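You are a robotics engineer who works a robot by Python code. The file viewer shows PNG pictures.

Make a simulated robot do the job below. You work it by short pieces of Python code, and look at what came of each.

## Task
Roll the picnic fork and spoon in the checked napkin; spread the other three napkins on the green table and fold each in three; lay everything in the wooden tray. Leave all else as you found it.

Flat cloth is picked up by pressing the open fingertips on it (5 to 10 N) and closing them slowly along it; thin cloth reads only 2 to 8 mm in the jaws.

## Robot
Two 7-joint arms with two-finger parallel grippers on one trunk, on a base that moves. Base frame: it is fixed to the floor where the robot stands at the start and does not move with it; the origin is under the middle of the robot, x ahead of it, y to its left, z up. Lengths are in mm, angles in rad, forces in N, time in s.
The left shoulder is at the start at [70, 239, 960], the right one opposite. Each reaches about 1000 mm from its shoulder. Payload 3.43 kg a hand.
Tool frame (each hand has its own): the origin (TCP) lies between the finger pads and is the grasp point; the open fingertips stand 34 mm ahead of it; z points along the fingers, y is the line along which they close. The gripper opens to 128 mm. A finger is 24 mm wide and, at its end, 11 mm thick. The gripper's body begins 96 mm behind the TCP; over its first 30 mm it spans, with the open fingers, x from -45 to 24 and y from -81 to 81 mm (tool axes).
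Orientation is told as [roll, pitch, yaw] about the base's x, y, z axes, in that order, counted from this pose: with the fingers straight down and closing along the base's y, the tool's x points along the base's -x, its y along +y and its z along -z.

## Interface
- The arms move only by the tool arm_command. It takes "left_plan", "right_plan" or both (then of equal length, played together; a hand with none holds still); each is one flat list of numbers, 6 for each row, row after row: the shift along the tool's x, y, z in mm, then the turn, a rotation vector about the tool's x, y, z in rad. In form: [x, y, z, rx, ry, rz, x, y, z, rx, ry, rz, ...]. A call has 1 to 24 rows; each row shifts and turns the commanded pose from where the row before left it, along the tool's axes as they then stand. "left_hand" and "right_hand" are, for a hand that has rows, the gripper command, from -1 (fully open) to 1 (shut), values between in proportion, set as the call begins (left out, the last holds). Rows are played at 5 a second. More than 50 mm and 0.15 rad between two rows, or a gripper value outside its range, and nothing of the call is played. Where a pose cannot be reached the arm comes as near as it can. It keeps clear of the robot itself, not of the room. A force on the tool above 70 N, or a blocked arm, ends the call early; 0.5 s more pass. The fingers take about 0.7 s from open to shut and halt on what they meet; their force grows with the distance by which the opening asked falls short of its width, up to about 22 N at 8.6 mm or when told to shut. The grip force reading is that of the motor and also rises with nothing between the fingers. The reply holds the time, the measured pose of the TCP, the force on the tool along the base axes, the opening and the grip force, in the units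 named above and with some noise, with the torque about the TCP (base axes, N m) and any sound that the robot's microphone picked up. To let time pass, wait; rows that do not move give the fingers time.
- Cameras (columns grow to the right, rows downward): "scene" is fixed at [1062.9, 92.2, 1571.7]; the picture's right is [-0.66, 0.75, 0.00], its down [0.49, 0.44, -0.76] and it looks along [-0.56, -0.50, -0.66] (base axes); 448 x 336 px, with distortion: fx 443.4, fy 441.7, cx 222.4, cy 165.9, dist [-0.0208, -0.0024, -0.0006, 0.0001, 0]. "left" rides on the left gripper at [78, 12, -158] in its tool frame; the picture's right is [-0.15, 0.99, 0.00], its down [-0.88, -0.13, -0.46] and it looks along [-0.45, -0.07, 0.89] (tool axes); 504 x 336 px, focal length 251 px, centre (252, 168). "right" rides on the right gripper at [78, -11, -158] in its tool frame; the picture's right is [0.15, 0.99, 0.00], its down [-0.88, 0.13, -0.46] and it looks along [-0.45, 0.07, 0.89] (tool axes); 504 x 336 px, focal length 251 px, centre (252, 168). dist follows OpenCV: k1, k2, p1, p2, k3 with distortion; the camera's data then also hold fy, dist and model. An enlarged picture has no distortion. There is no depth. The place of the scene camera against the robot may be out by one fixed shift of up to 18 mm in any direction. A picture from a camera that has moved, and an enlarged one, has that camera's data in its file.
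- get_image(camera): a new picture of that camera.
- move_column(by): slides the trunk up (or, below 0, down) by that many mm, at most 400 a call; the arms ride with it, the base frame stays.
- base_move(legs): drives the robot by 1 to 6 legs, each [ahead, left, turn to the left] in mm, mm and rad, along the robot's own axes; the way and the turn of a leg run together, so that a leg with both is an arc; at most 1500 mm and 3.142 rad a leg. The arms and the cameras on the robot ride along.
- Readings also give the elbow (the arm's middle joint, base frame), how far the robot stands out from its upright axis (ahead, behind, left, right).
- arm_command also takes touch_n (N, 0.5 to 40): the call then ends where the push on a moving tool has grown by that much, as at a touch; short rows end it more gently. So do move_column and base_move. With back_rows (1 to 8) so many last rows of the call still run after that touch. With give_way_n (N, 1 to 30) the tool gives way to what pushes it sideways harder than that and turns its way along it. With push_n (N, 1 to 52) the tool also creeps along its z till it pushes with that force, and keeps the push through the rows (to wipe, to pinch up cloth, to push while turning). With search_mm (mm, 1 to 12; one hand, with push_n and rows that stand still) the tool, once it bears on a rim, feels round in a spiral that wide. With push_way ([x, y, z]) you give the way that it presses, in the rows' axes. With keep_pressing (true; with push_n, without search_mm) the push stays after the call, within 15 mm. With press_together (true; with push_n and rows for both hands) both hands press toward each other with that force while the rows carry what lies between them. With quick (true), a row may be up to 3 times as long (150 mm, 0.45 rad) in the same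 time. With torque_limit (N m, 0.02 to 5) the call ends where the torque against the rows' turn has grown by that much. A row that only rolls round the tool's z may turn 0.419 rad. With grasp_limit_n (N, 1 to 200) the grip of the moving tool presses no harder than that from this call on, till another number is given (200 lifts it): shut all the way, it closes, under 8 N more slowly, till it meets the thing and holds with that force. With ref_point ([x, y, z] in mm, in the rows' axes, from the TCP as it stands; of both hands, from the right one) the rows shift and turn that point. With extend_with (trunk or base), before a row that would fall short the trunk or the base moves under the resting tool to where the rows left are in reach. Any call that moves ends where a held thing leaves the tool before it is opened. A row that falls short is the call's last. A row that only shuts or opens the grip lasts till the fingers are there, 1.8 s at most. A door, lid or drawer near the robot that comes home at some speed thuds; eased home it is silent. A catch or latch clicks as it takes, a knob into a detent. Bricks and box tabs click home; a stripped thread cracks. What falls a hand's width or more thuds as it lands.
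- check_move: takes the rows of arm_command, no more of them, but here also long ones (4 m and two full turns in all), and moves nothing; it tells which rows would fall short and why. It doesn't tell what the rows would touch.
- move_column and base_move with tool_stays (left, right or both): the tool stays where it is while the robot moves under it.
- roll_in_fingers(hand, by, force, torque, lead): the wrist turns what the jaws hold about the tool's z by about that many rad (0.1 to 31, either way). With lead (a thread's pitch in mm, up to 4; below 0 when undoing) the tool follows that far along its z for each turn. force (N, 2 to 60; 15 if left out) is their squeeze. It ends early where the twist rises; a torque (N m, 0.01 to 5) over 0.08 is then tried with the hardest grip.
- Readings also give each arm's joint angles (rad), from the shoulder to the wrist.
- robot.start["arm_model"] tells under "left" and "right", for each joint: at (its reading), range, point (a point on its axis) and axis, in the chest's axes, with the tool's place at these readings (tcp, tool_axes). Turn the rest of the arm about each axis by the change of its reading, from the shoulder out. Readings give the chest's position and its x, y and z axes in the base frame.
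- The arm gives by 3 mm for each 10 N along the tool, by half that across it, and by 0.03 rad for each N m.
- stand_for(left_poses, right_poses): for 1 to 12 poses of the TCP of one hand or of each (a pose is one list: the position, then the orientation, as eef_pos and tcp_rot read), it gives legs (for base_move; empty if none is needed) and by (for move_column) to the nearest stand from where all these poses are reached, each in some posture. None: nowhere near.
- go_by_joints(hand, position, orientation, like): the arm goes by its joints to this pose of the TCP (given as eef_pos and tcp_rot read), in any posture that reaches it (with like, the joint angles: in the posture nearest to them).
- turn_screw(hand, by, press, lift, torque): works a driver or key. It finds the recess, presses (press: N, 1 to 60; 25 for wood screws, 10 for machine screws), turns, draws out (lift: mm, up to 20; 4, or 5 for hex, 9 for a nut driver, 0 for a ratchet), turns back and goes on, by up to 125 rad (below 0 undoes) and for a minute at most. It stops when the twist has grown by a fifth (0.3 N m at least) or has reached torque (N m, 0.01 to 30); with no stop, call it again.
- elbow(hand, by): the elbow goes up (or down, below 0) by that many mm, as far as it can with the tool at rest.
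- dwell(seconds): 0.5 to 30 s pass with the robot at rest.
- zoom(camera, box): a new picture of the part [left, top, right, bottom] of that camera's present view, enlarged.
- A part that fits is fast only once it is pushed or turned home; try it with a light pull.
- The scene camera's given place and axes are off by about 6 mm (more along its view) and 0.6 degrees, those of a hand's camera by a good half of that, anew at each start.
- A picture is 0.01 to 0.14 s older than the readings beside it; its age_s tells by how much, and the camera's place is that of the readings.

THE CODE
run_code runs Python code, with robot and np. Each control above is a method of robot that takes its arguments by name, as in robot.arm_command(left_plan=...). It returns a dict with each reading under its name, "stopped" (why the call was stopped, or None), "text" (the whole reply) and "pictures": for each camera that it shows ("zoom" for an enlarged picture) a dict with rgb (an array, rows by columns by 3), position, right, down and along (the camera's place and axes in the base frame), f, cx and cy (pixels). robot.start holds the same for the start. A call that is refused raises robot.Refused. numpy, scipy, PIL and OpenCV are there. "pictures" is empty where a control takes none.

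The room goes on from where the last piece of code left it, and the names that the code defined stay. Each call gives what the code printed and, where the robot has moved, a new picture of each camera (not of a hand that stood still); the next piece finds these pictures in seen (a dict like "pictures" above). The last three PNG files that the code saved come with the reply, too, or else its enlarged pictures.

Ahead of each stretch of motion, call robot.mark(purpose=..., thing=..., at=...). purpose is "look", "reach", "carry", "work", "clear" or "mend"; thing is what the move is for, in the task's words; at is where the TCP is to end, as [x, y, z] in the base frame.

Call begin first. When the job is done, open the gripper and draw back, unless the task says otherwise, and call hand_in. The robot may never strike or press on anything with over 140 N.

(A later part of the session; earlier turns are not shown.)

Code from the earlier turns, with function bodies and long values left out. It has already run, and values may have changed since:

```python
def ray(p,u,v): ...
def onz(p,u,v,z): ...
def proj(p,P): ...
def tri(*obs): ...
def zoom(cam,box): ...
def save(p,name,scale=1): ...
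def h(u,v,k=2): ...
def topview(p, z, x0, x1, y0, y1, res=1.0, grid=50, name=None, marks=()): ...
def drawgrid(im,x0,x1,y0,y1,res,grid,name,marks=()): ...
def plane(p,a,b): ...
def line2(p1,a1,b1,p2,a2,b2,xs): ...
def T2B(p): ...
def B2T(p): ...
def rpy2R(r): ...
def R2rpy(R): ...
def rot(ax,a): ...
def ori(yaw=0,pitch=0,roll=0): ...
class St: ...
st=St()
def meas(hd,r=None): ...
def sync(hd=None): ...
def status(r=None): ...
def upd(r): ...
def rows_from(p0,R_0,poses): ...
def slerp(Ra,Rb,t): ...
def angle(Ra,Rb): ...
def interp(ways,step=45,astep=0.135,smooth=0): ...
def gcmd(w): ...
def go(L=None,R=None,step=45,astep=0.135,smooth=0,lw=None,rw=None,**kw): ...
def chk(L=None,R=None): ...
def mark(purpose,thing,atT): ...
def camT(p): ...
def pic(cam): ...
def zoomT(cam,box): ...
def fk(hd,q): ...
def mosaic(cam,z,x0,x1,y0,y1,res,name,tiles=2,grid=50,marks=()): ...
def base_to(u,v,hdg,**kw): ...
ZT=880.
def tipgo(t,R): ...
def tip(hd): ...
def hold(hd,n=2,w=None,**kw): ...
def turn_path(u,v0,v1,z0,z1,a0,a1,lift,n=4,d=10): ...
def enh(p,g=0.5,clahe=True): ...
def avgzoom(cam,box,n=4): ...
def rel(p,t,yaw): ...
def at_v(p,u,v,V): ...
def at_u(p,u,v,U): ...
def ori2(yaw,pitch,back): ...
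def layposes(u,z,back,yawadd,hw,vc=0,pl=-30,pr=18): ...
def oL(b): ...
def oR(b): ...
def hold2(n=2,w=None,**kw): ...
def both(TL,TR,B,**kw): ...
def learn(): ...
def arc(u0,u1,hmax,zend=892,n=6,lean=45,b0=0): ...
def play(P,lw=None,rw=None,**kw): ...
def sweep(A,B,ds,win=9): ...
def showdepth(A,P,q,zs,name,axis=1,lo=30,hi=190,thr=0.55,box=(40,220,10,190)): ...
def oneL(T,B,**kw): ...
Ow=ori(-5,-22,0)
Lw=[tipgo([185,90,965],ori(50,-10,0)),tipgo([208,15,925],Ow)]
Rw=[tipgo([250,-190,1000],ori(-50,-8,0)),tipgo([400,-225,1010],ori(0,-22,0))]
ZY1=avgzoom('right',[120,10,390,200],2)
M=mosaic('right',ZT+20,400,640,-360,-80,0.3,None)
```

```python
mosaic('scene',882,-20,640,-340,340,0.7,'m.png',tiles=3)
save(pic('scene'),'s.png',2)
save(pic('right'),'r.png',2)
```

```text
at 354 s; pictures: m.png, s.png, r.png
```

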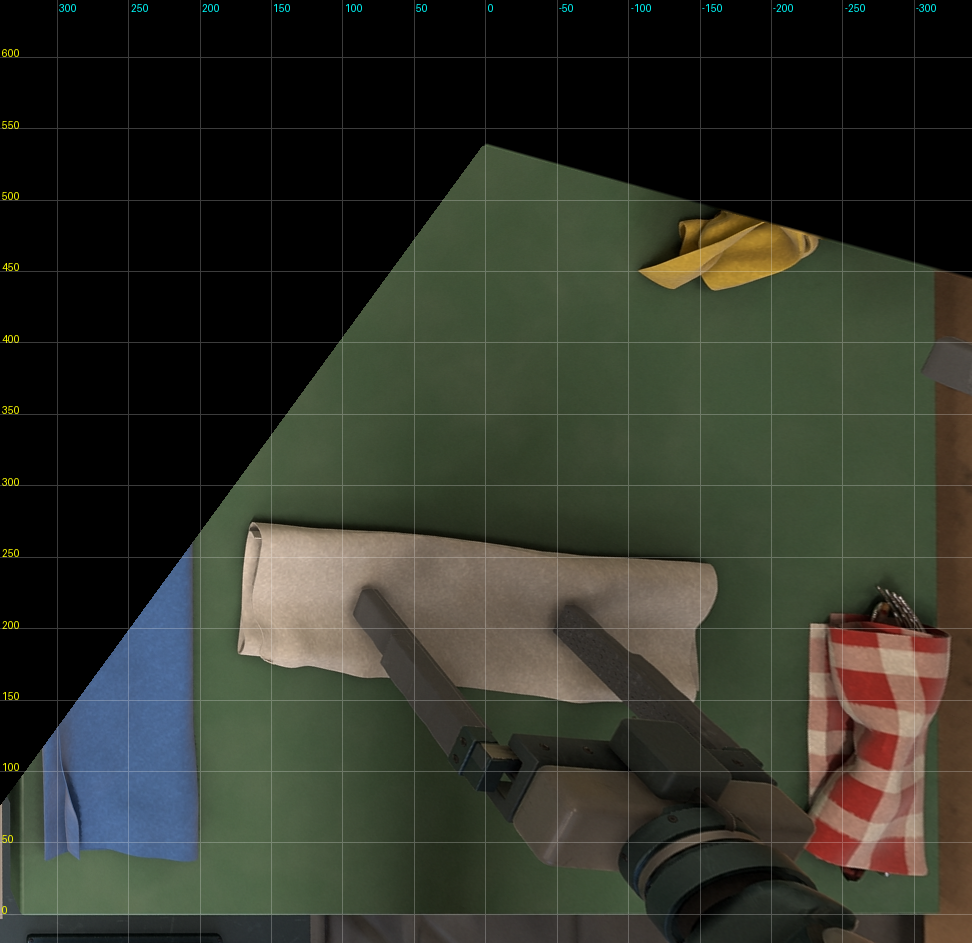

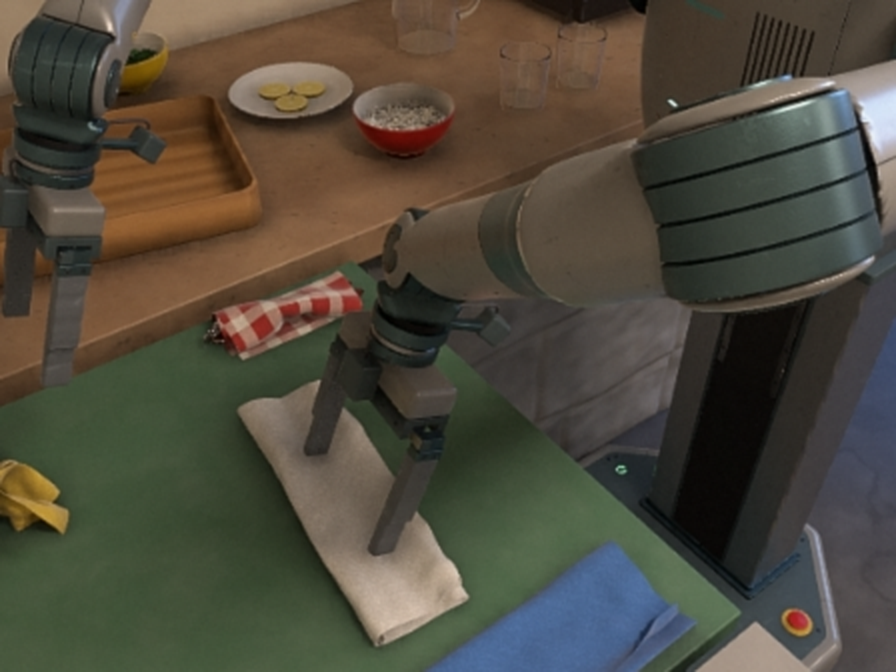

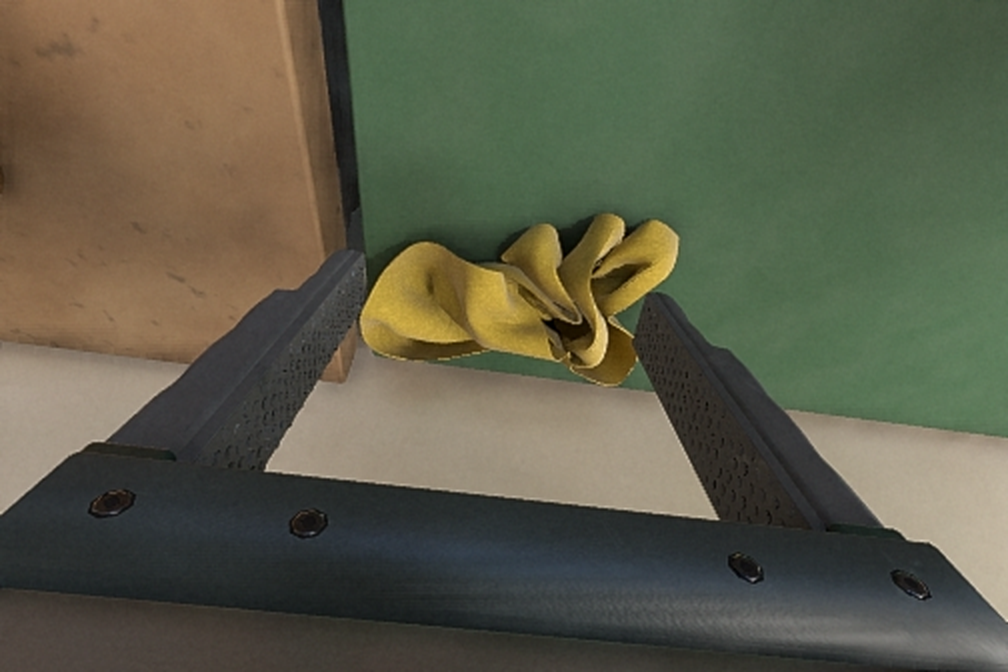

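```python
t0=tip('left');print(t0)
z=t0[2]
mark('carry','white napkin',[437,85,917])
W=[tipgo([300,20,z],ori(-15,-22)),tipgo([350,25,z],ori(-20,-22)),tipgo([400,40,z],ori(-20,-22)),tipgo([450,85,z],ori(0,-22))]
r=go(L=W,step=25,astep=0.08,push_n=4)
status()
```

```text
[214.09993602  14.77373741 886.26603409]
L T [436.8  83.9 918. ] rpy [ -0.9 -21.8   0.2] w 128.1 F [-0.4 -2.3  4.8] gf 0.1 elb [ 118.  297. 1280.] q [ 1.65  0.15 -2.16  1.1  -1.57  0.87 -2.1 ] cmd-err [0. 0. 0.]
R T [ 387.2 -226.3 1039.6] rpy [ -0.2 -22.1   0.1] w 109.7 F [-1.1  0.3  0.4] gf 0.1 elb [  48. -439. 1352.] q [ 1.85  0.61 -2.05  1.52 -1.64  1.03 -2.19] cmd-err [0.1 1.3 1.9]
t 357.5 base T [-378.   25.] -0.2 chest z 1262.7 stopped None
at 358 s; pictures: scene, left
```

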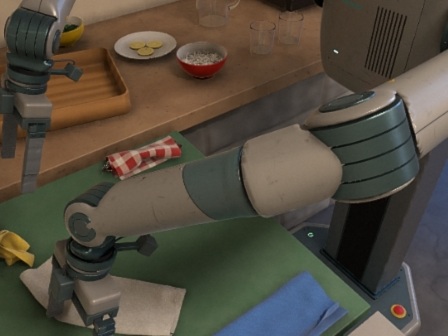

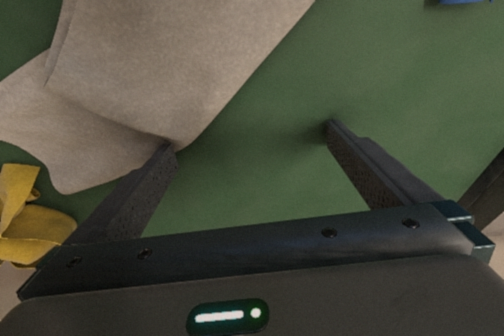

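```python
mosaic('scene',882,100,640,-240,340,0.6,'m.png',tiles=3)
save(pic('left'),'l.png',2)
save(pic('right'),'r.png',2)
```

```text
at 358 s; pictures: m.png, l.png, r.png
```

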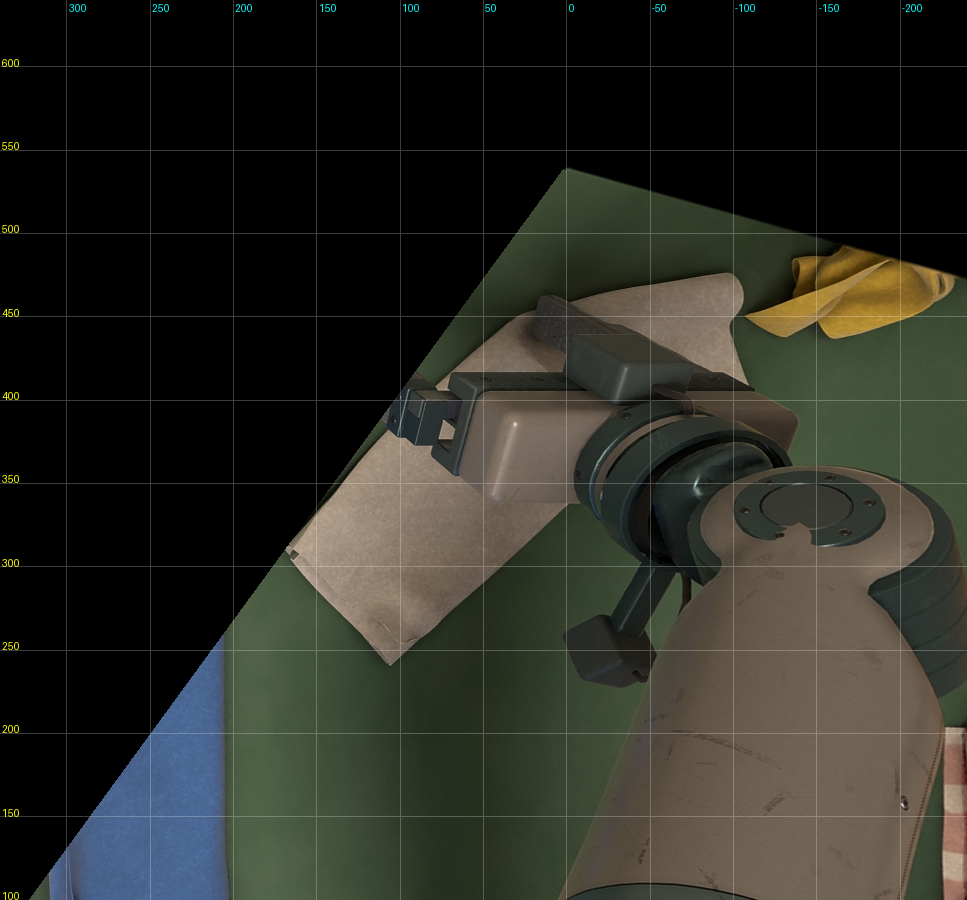

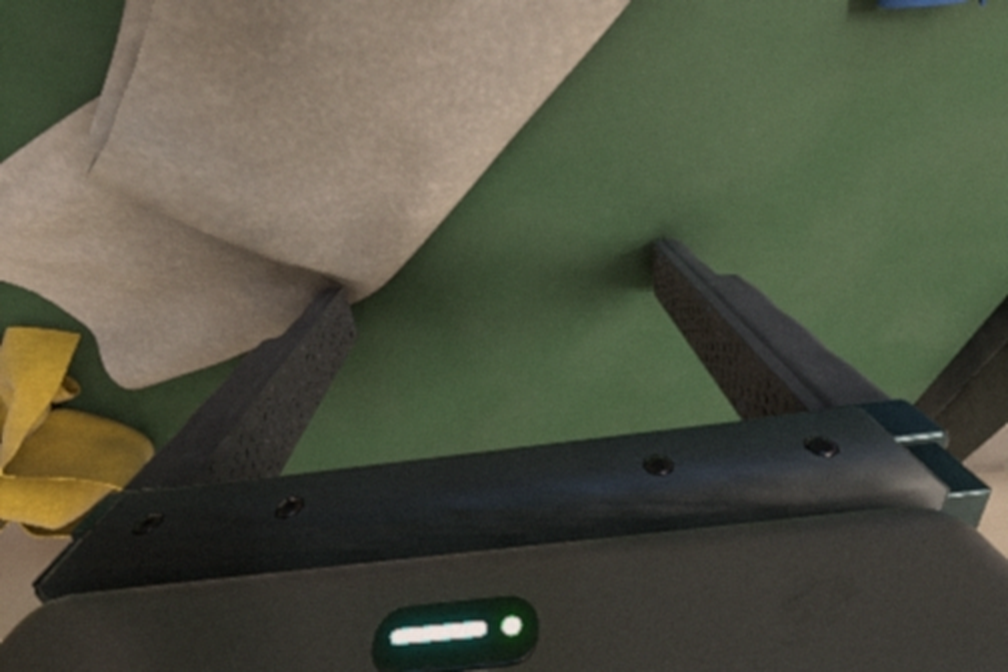

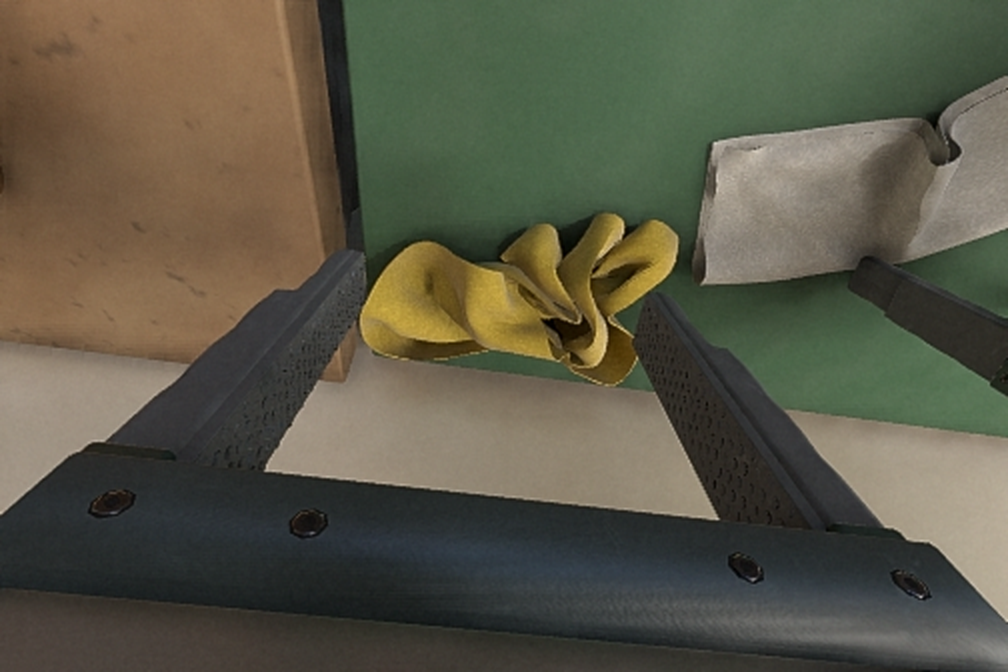

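```python
mosaic('right',882,220,640,-200,220,0.45,'mr.png',tiles=2)
mosaic('left',882,200,560,-160,220,0.45,'ml.png',tiles=2)
print(tip('left'))
```

```text
[449.47677987  83.41446279 886.44206932]
at 358 s; pictures: mr.png, ml.png
```

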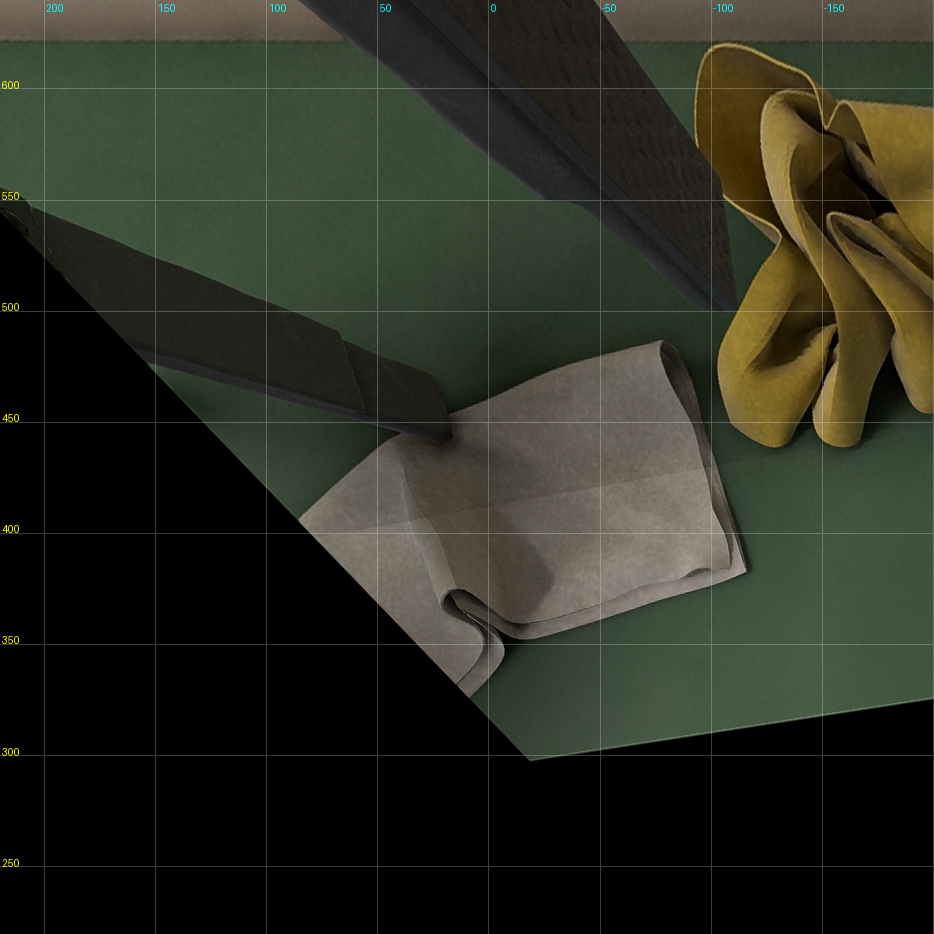

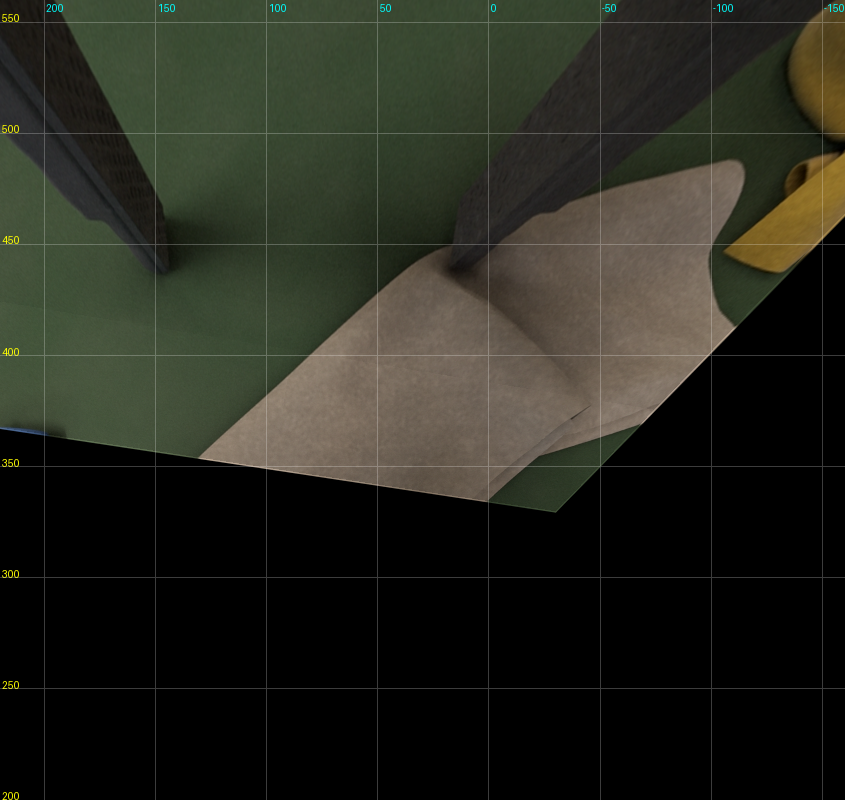

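```python
sync('left')
mark('mend','white napkin',[283.5,128,964])
W=[tipgo([445,85,915],ori(0,-22)),tipgo([380,105,945],ori(18,-12)),tipgo([283.5,128,930],ori(41.4,0,0))]
chk(L=W)
r=go(L=W,smooth=1,lw=40,grasp_limit_n=200)
status();learn()
mosaic('left',883,200,400,40,240,0.25,'ml.png',tiles=1,grid=20)
mosaic('scene',883,200,540,-140,240,0.45,'m.png',tiles=2)
```

```text
every row is in reach
L T [283.5 128.3 962. ] rpy [ 0.6 -0.5 41.5] w 39.5 F [ 0.6 -0.1 -0.4] gf 0.0 elb [  96.  373. 1345.] q [ 1.81  0.33 -2.15  1.5  -1.29  1.11 -1.37] cmd-err [ 0.  -0.3  2. ]
R T [ 387.6 -225.9 1039.6] rpy [ -0.2 -22.1   0.1] w 109.7 F [-0.9 -0.2 -0.1] gf 0.1 elb [  47. -439. 1352.] q [ 1.86  0.61 -2.05  1.52 -1.64  1.03 -2.19] cmd-err [-0.3  0.9  1.9]
t 359.7 base T [-378.   25.] -0.2 chest z 1262.8 stopped None
at 360 s; pictures: scene, left, ml.png, m.png
```

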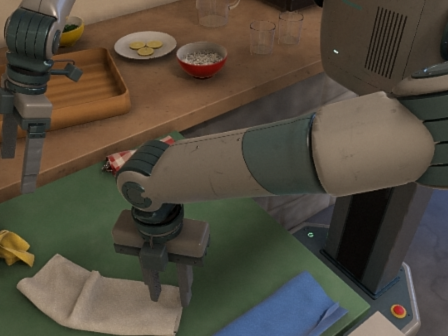

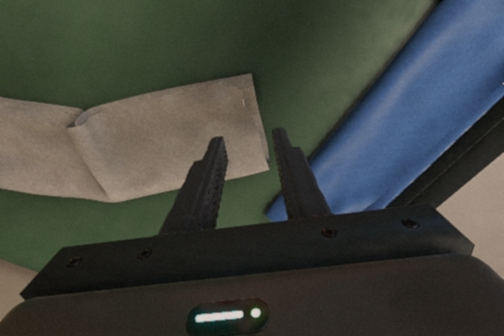

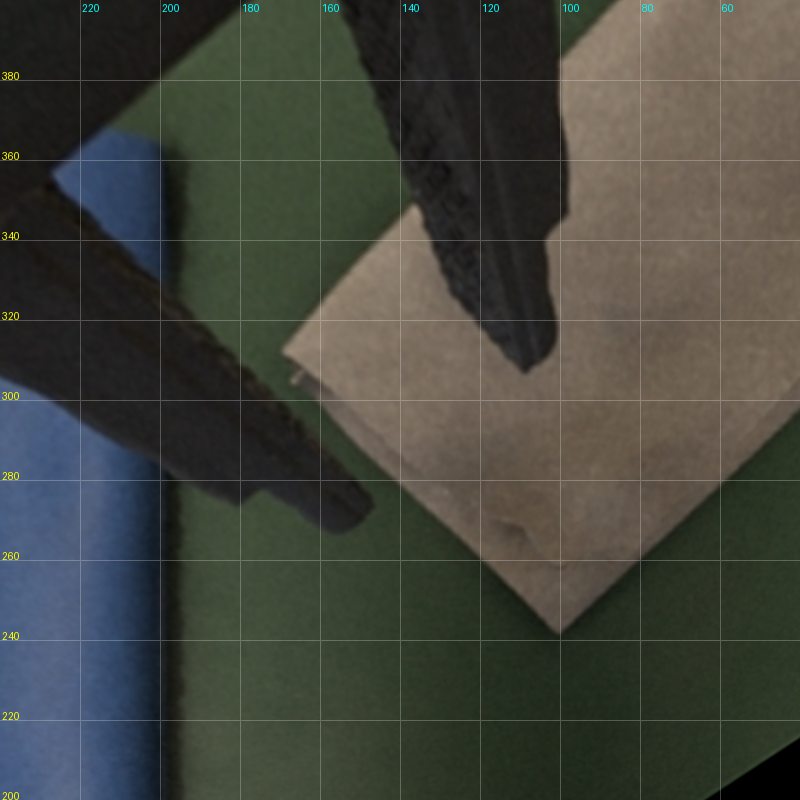

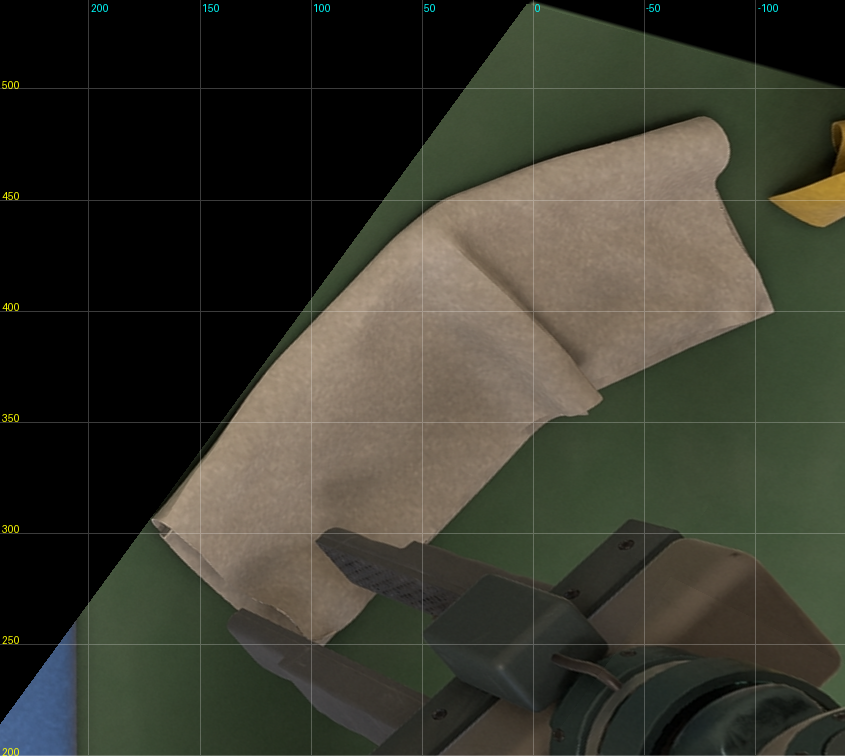

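```python
Rw=ori(44,0,-2.5)
mark('mend','white napkin',[284,126,918])
r=go(L=[tipgo(np.array([284,126,897])+st.off['left']*[1,1,0],Rw),tipgo(np.array([284,126,884])+st.off['left'],Rw)],step=35)
status()
r=hold('left',4,push_n=6);status()
r=hold('left',7,w=0,push_n=6,grasp_limit_n=20);status()
save(avgzoom('left',[150,60,354,196],2),'z.png')
```

```text
L T [283.3 127.9 917.8] rpy [-1.6 -0.4 43.8] w 39.5 F [ 0.5 -0.4 -0.4] gf 0.1 elb [ 100.  375. 1318.] q [ 1.75  0.33 -2.17  1.51 -1.36  1.02 -1.31] cmd-err [-0.3 -1.2  2.2]
R T [ 387.3 -225.9 1039.7] rpy [ -0.2 -22.1   0.1] w 109.7 F [-0.5  0.9  0.7] gf 0.1 elb [  47. -439. 1352.] q [ 1.86  0.61 -2.05  1.52 -1.64  1.03 -2.19] cmd-err [-0.   0.9  1.8]
t 360.7 base T [-378.   26.] -0.2 chest z 1262.8 stopped None
L T [283.6 127.5 915.2] rpy [-1.9 -0.4 43.8] w 39.4 F [0.6 0.9 7.7] gf 0.1 elb [ 101.  375. 1316.] q [ 1.74  0.33 -2.17  1.51 -1.37  1.01 -1.3 ] cmd-err [0. 0. 0.]
R T [ 387.1 -225.8 1039.8] rpy [ -0.2 -22.1   0.1] w 109.7 F [-0.5  0.7  0.5] gf 0.0 elb [  48. -439. 1352.] q [ 1.85  0.61 -2.05  1.52 -1.64  1.03 -2.19] cmd-err [0.2 0.8 1.7]
t 361.7 base T [-378.   25.] -0.2 chest z 1263.0 stopped None
L T [284.1 126.8 915.7] rpy [-2.2 -0.4 44.2] w 8.5 F [ 1.4 -1.1  6.1] gf 21.9 elb [ 101.  376. 1317.] q [ 1.74  0.33 -2.17  1.51 -1.37  1.01 -1.29] cmd-err [0. 0. 0.]
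R T [ 387.3 -226.1 1039.7] rpy [ -0.2 -22.1   0.1] w 109.7 F [-0.6  0.6  0.4] gf 0.1 elb [  48. -439. 1352.] q [ 1.85  0.61 -2.05  1.52 -1.64  1.03 -2.19] cmd-err [-0.1  1.1  1.8]
t 363.5 base T [-378.   26.] -0.2 chest z 1262.9 stopped None
at 364 s; pictures: scene, left, z.png
```

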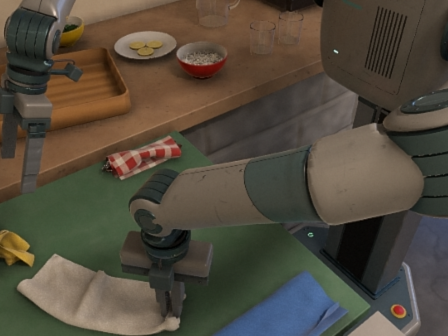

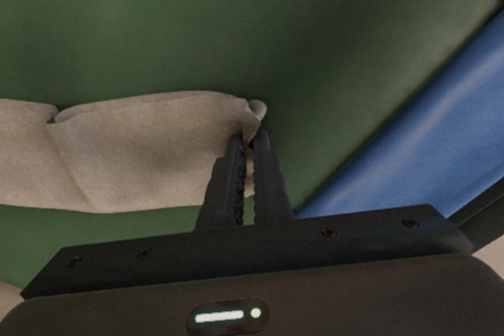

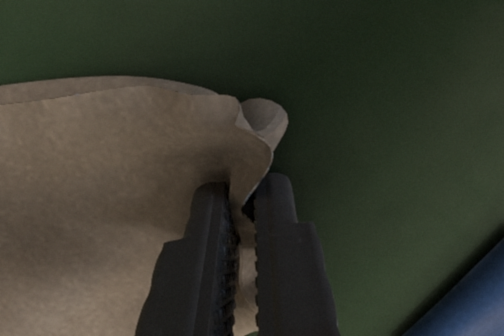

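```python
mark('mend','white napkin',[440,265,922])
W=[tipgo([300,126,915],ori(42,0,-8)),tipgo([345,145,945],ori(30,-3,-14)),tipgo([400,180,948],ori(15,-6,-20)),tipgo([435,220,925],ori(4,-8,-25)),tipgo([446,255,897],ori(0,-8,-28))]
chk(L=W)
r=go(L=W,step=28,astep=0.09,smooth=1)
status();learn()
mosaic('scene',883,200,540,-140,240,0.45,'m.png',tiles=2)
save(pic('left'),'l.png',2)
```

```text
left hand would fall short: row 5 (row 5: joint 7 at its end (1 is at the shoulder); short by 8.0 mm and 0.017 rad; another posture of the arm reaches the last pose; with extend_with the robot looks for a place from which the rows are in reach)
NOTE ['left hand out of reach, approached as far as the arm can: row 14 (row 14: joint 7 at its end (1 is at the shoulder); short by 8.0 mm and 0.017 rad)']
L T [440.4 267.2 927.5] rpy [-27.2  -7.9   0.4] w 7.3 F [ 1.1 -2.8 -0.6] gf 21.9 elb [  73.  431. 1169.] q [ 1.3   0.48 -1.28  0.77 -1.41  1.27 -2.99] cmd-err [0. 0. 0.]
R T [ 387.5 -225.1 1039.7] rpy [ -0.3 -22.1   0.1] w 109.7 F [-0.6  0.4  0.6] gf 0.1 elb [  47. -439. 1352.] q [ 1.86  0.61 -2.05  1.52 -1.65  1.03 -2.19] cmd-err [-0.3  0.1  1.8]
t 367.1 base T [-378.   26.] -0.2 chest z 1263.1 stopped None
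at 367 s; pictures: scene, left, m.png, l.png
```

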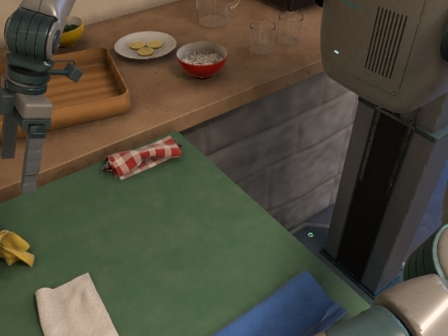

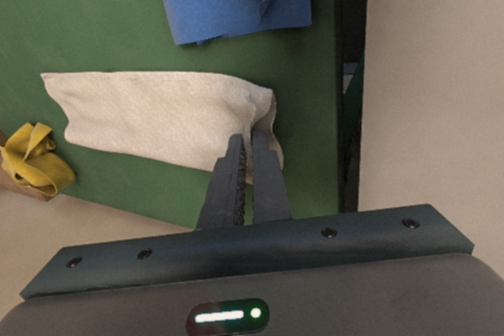

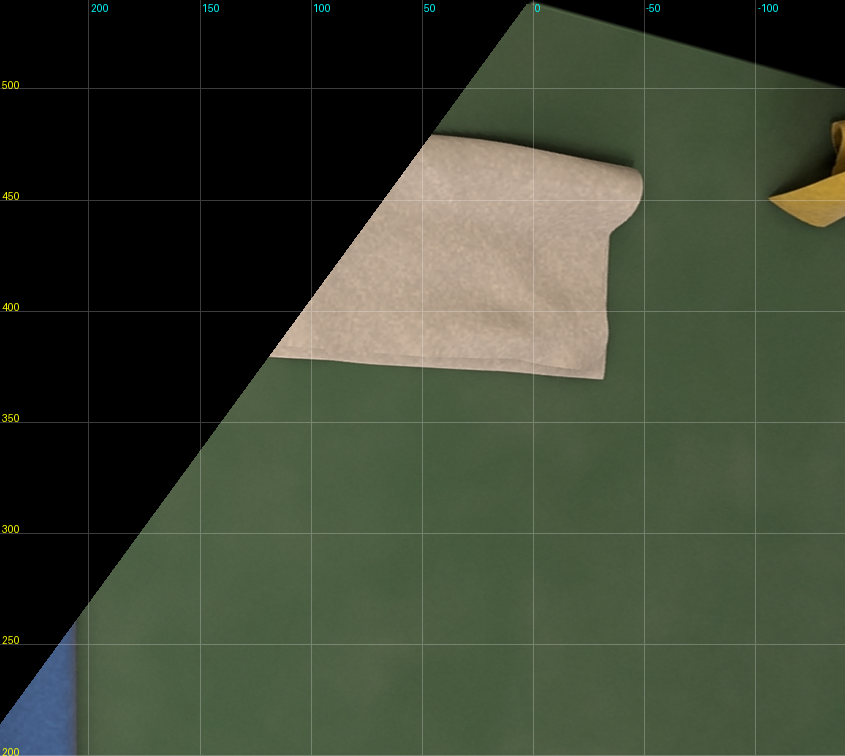

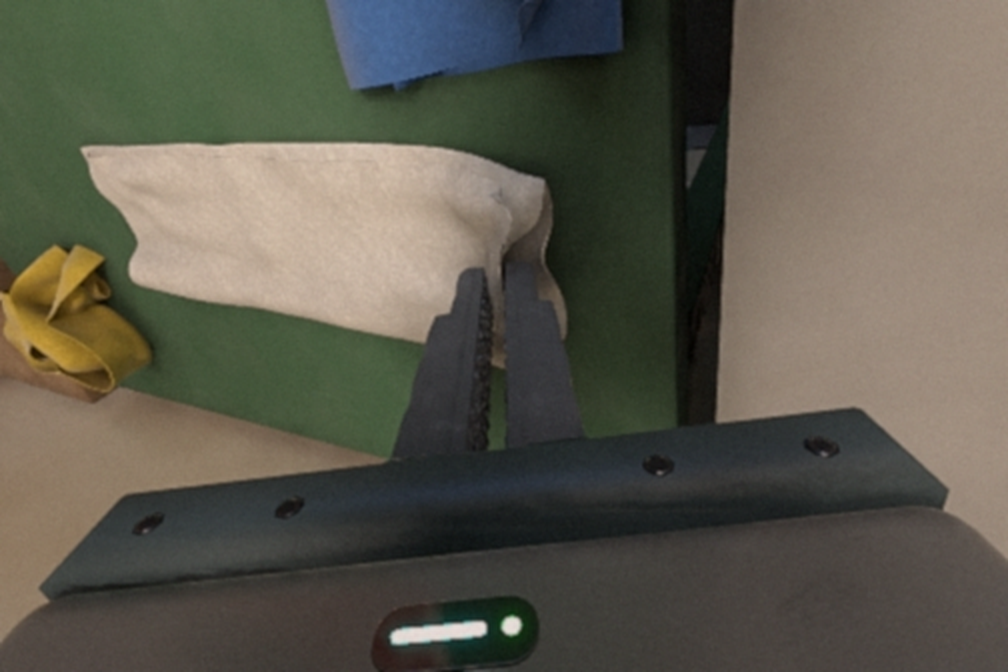

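```python
save(enh(avgzoom('left',[200,70,330,200],4),0.8),'z.png',2)
mosaic('left',883,340,560,100,340,0.25,'ml.png',tiles=1,grid=20)
print(tip('left'))
```

```text
[444.64709095 251.67734605 897.55149759]
at 367 s; pictures: z.png, ml.png
```

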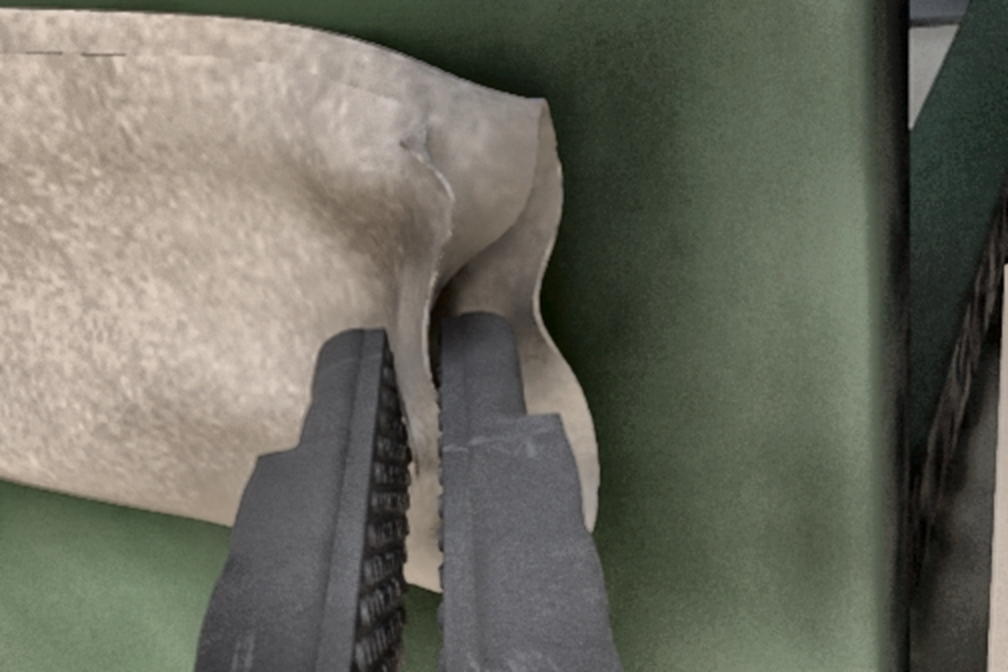

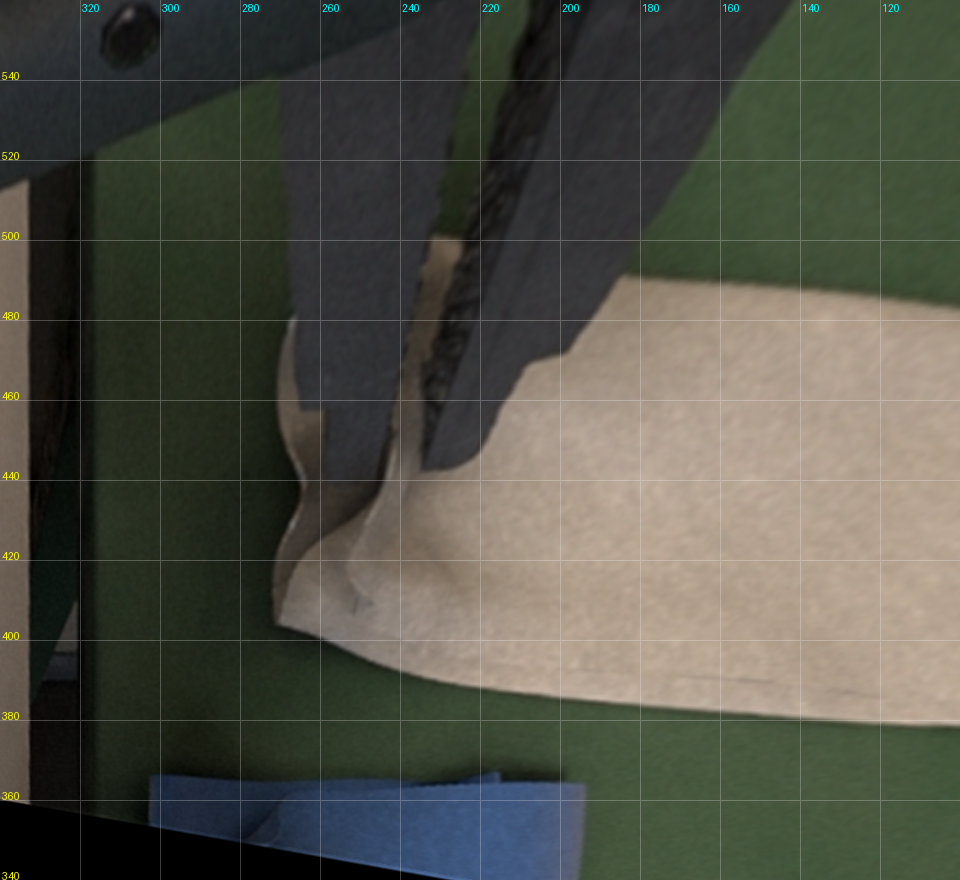

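```python
YL0=avgzoom('left',[0,105,100,215],4);save(enh(YL0,0.8),'yl0.png',2)
sync('left')
mark('clear','white napkin',[330,220,1030])
W=[tipgo([443,254,898],ori(1,-8,-27)),tipgo([442,258,899],ori(2,-8,-26)),tipgo([440,275,903],ori(4,-8,-24)),tipgo([432,285,925],ori(6,-8,-18))]
c=chk(L=W)
r=go(L=W,lw=20,grasp_limit_n=200)
status()
save(enh(avgzoom('left',[120,50,330,200],2),0.8),'z.png',2)
```

```text
every row is in reach
L T [425.  293.1 957.8] rpy [-18.   -8.    5.9] w 20.3 F [ 0.9 -1.4 -0.8] gf 0.1 elb [  59.  469. 1195.] q [ 1.37  0.58 -1.37  1.01 -1.55  1.28 -2.68] cmd-err [ 1.5  1.9 -0.8]
R T [ 387.6 -225.1 1039.7] rpy [ -0.3 -22.1   0.1] w 109.7 F [-0.1  0.1  0.6] gf 0.2 elb [  47. -439. 1352.] q [ 1.86  0.61 -2.05  1.52 -1.65  1.03 -2.19] cmd-err [-0.4  0.1  1.8]
t 369.3 base T [-378.   26.] -0.2 chest z 1263.1 stopped None
at 369 s; pictures: scene, left, yl0.png, z.png
```

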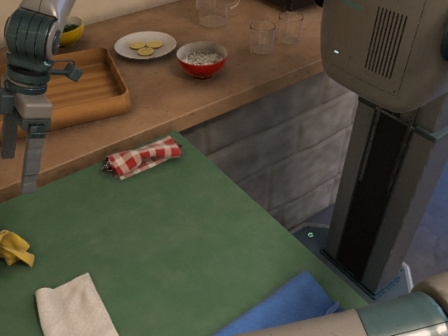

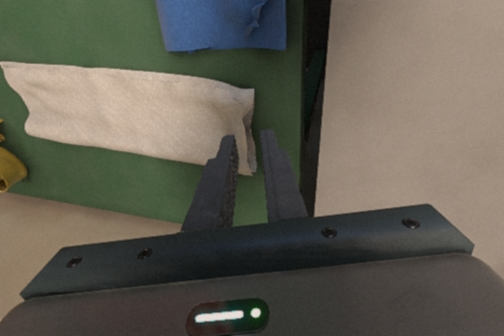

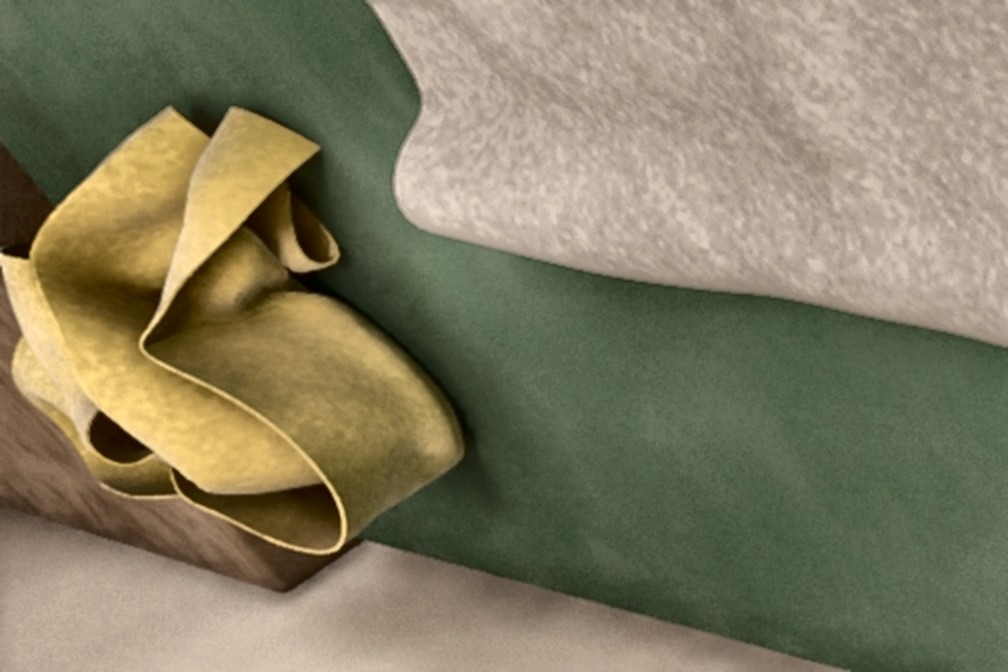

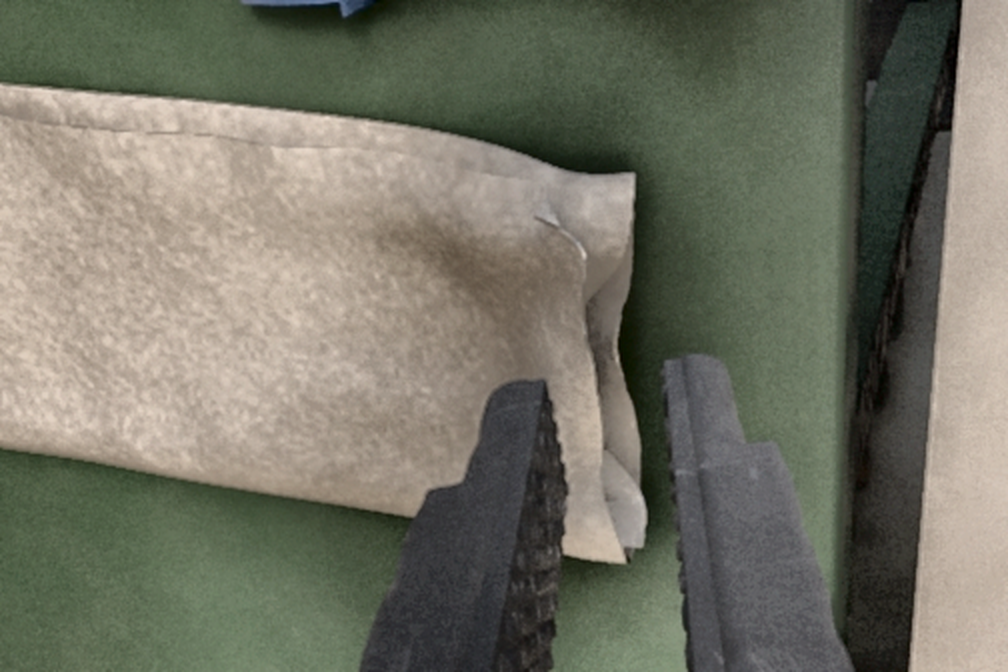

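```python
YR1=avgzoom('right',[170,90,350,210],4);save(enh(YR1,0.8),'yr1.png',2)
YR2=avgzoom('right',[228,112,318,172],4);save(enh(YR2,0.8),'yr2.png',2)
YS=avgzoom('scene',[0,215,60,275],4);save(enh(YS,0.8),'ys.png',2)
for p in (YR1,YR2,YS,YL0): print(p['rgb'].shape,np.round(p['position']))
```

```text
(336, 504, 3) [ 257. -236. 1157.]
(336, 504, 3) [ 257. -236. 1157.]
(333, 448, 3) [ 457.  512. 1572.]
(336, 504, 3) [ 345.  349. 1052.]
at 369 s; pictures: yr1.png, yr2.png, ys.png
```

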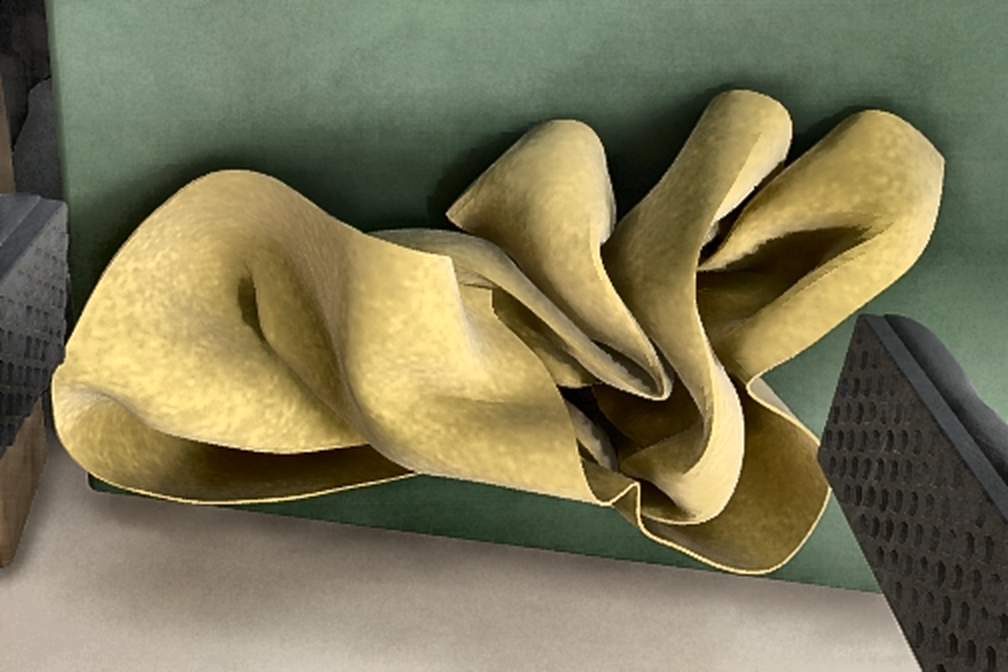

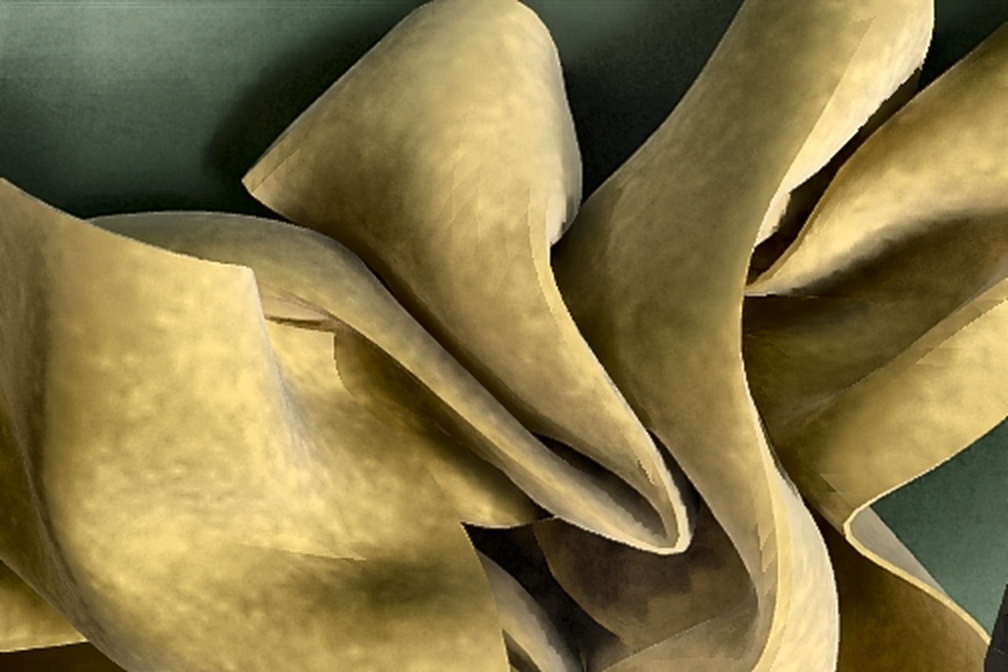

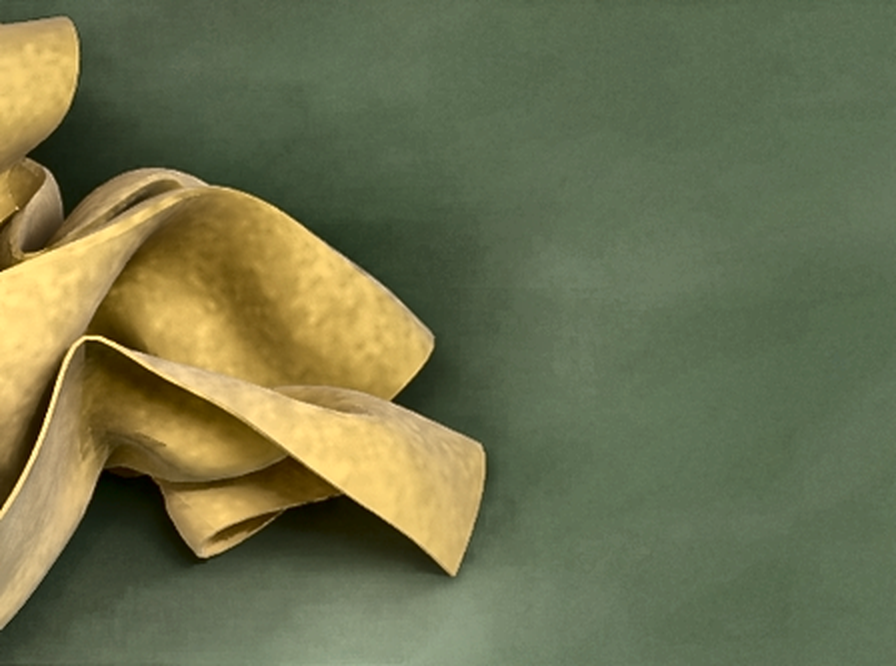

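```python
print('B',tri((YR1,*h(943,160)),(YS,*h(455,575)),(YL0,*h(320,148))))
print('B2',tri((YS,*h(484,450)),(YL0,*h(232,107))))
print('B3',tri((YS,*h(90,338)),(YL0,*h(143,345)),(YR1,*h(748,385))))
print('C',tri((YS,*h(434,342)),(YL0,*h(170,107))))
print('D',tri((YS,*h(205,557)),(YL0,*h(337,262))))
print('A',tri((YR1,*h(450,257)),(YL0,*h(2,255))))
X=tri((YS,*h(484,450)),(YL0,*h(232,107)))[0];print(proj(YR1,X)*2)
X=tri((YS,*h(434,342)),(YL0,*h(170,107)))[0];print(proj(YR1,X)*2)
for z in (900,920,940,960,980): 
    X=onz(YR1,*h(450,257),z);print(z,np.round(X),np.round(proj(YL0,X)*2),np.round(proj(YS,X)*2))
```

```text
B (array([ 450.69719907, -108.09630698,  879.79572594]), [0.43206862251569395, 0.09872922356662164, 0.45329815599819373])
B2 (array([ 437.75173558, -128.73803288,  882.99173505]), [0.3178545012857725, 0.31785450128576476])
B3 (array([ 484.90979497, -149.27022388,  927.49069857]), [0.04267626592567894, 2.08050401885857, 2.044511806255405])
C (array([ 437.07259266, -155.59672249,  885.36642476]), [0.4159429523505082, 0.41594295235042106])
D (array([ 484.07593319, -134.37131801,  882.96138555]), [0.20133978978675168, 0.20133978978672012])
A (array([ 466.70596584, -222.4613808 ,  919.80359122]), [1.2216863188812674, 1.2216863188813374])
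[[880.76288587 108.4378097 ]]
[[768.53598528  94.65105369]]
900 [ 486. -221.  900.] [[129. 280.]] [[ 22. 182.]]
920 [ 468. -222.  920.] [[  4. 264.]] [[86. 60.]]
940 [ 450. -224.  940.] [[-135.  246.]] [[150. -64.]]
960 [ 433. -225.  960.] [[-292.  226.]] [[ 214. -188.]]
980 [ 415. -226.  980.] [[-469.  203.]] [[ 280. -314.]]
at 369 s; pictures: none, as the robot has not moved
```

```python
sync('left')
mark('reach','yellow napkin',[290,110,1060])
W=[tipgo([400,260,985],ori(25,0,-10)),tipgo([350,170,1030],ori(60,25,0)),tipgo([290,80,1045],ori(90,62,0))]
c=chk(L=W)
if 'every row' in c['text']:
    r=go(L=W,smooth=1,lw=34,grasp_limit_n=200);status()
    p=pic('left');c=proj(p,[470,-210,905])[0];print(c)
    YL1=avgzoom('left',[int(c[0]-54),int(c[1]-36),int(c[0]+54),int(c[1]+36)],4);save(enh(YL1,0.8),'yl1.png',2)
```

```text
every row is in reach
L T [ 290.3  110.  1061.7] rpy [ 0.4 61.9 90.3] w 34.3 F [ 2.1 -3.2 -2.4] gf 0.0 elb [  13.  514. 1136.] q [ 1.15  0.7  -1.12  1.51 -1.02  1.04 -1.04] cmd-err [-0.3 -0.  -0.7]
R T [ 387.4 -224.9 1039.7] rpy [ -0.3 -22.1   0.1] w 109.7 F [-1.3  0.8  0.2] gf 0.1 elb [  48. -439. 1352.] q [ 1.85  0.61 -2.05  1.52 -1.65  1.03 -2.19] cmd-err [-0.1 -0.1  1.8]
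t 373.5 base T [-378.   26.] -0.2 chest z 1263.7 stopped None
[161.87711492  91.07503589]
at 374 s; pictures: scene, left, yl1.png
```

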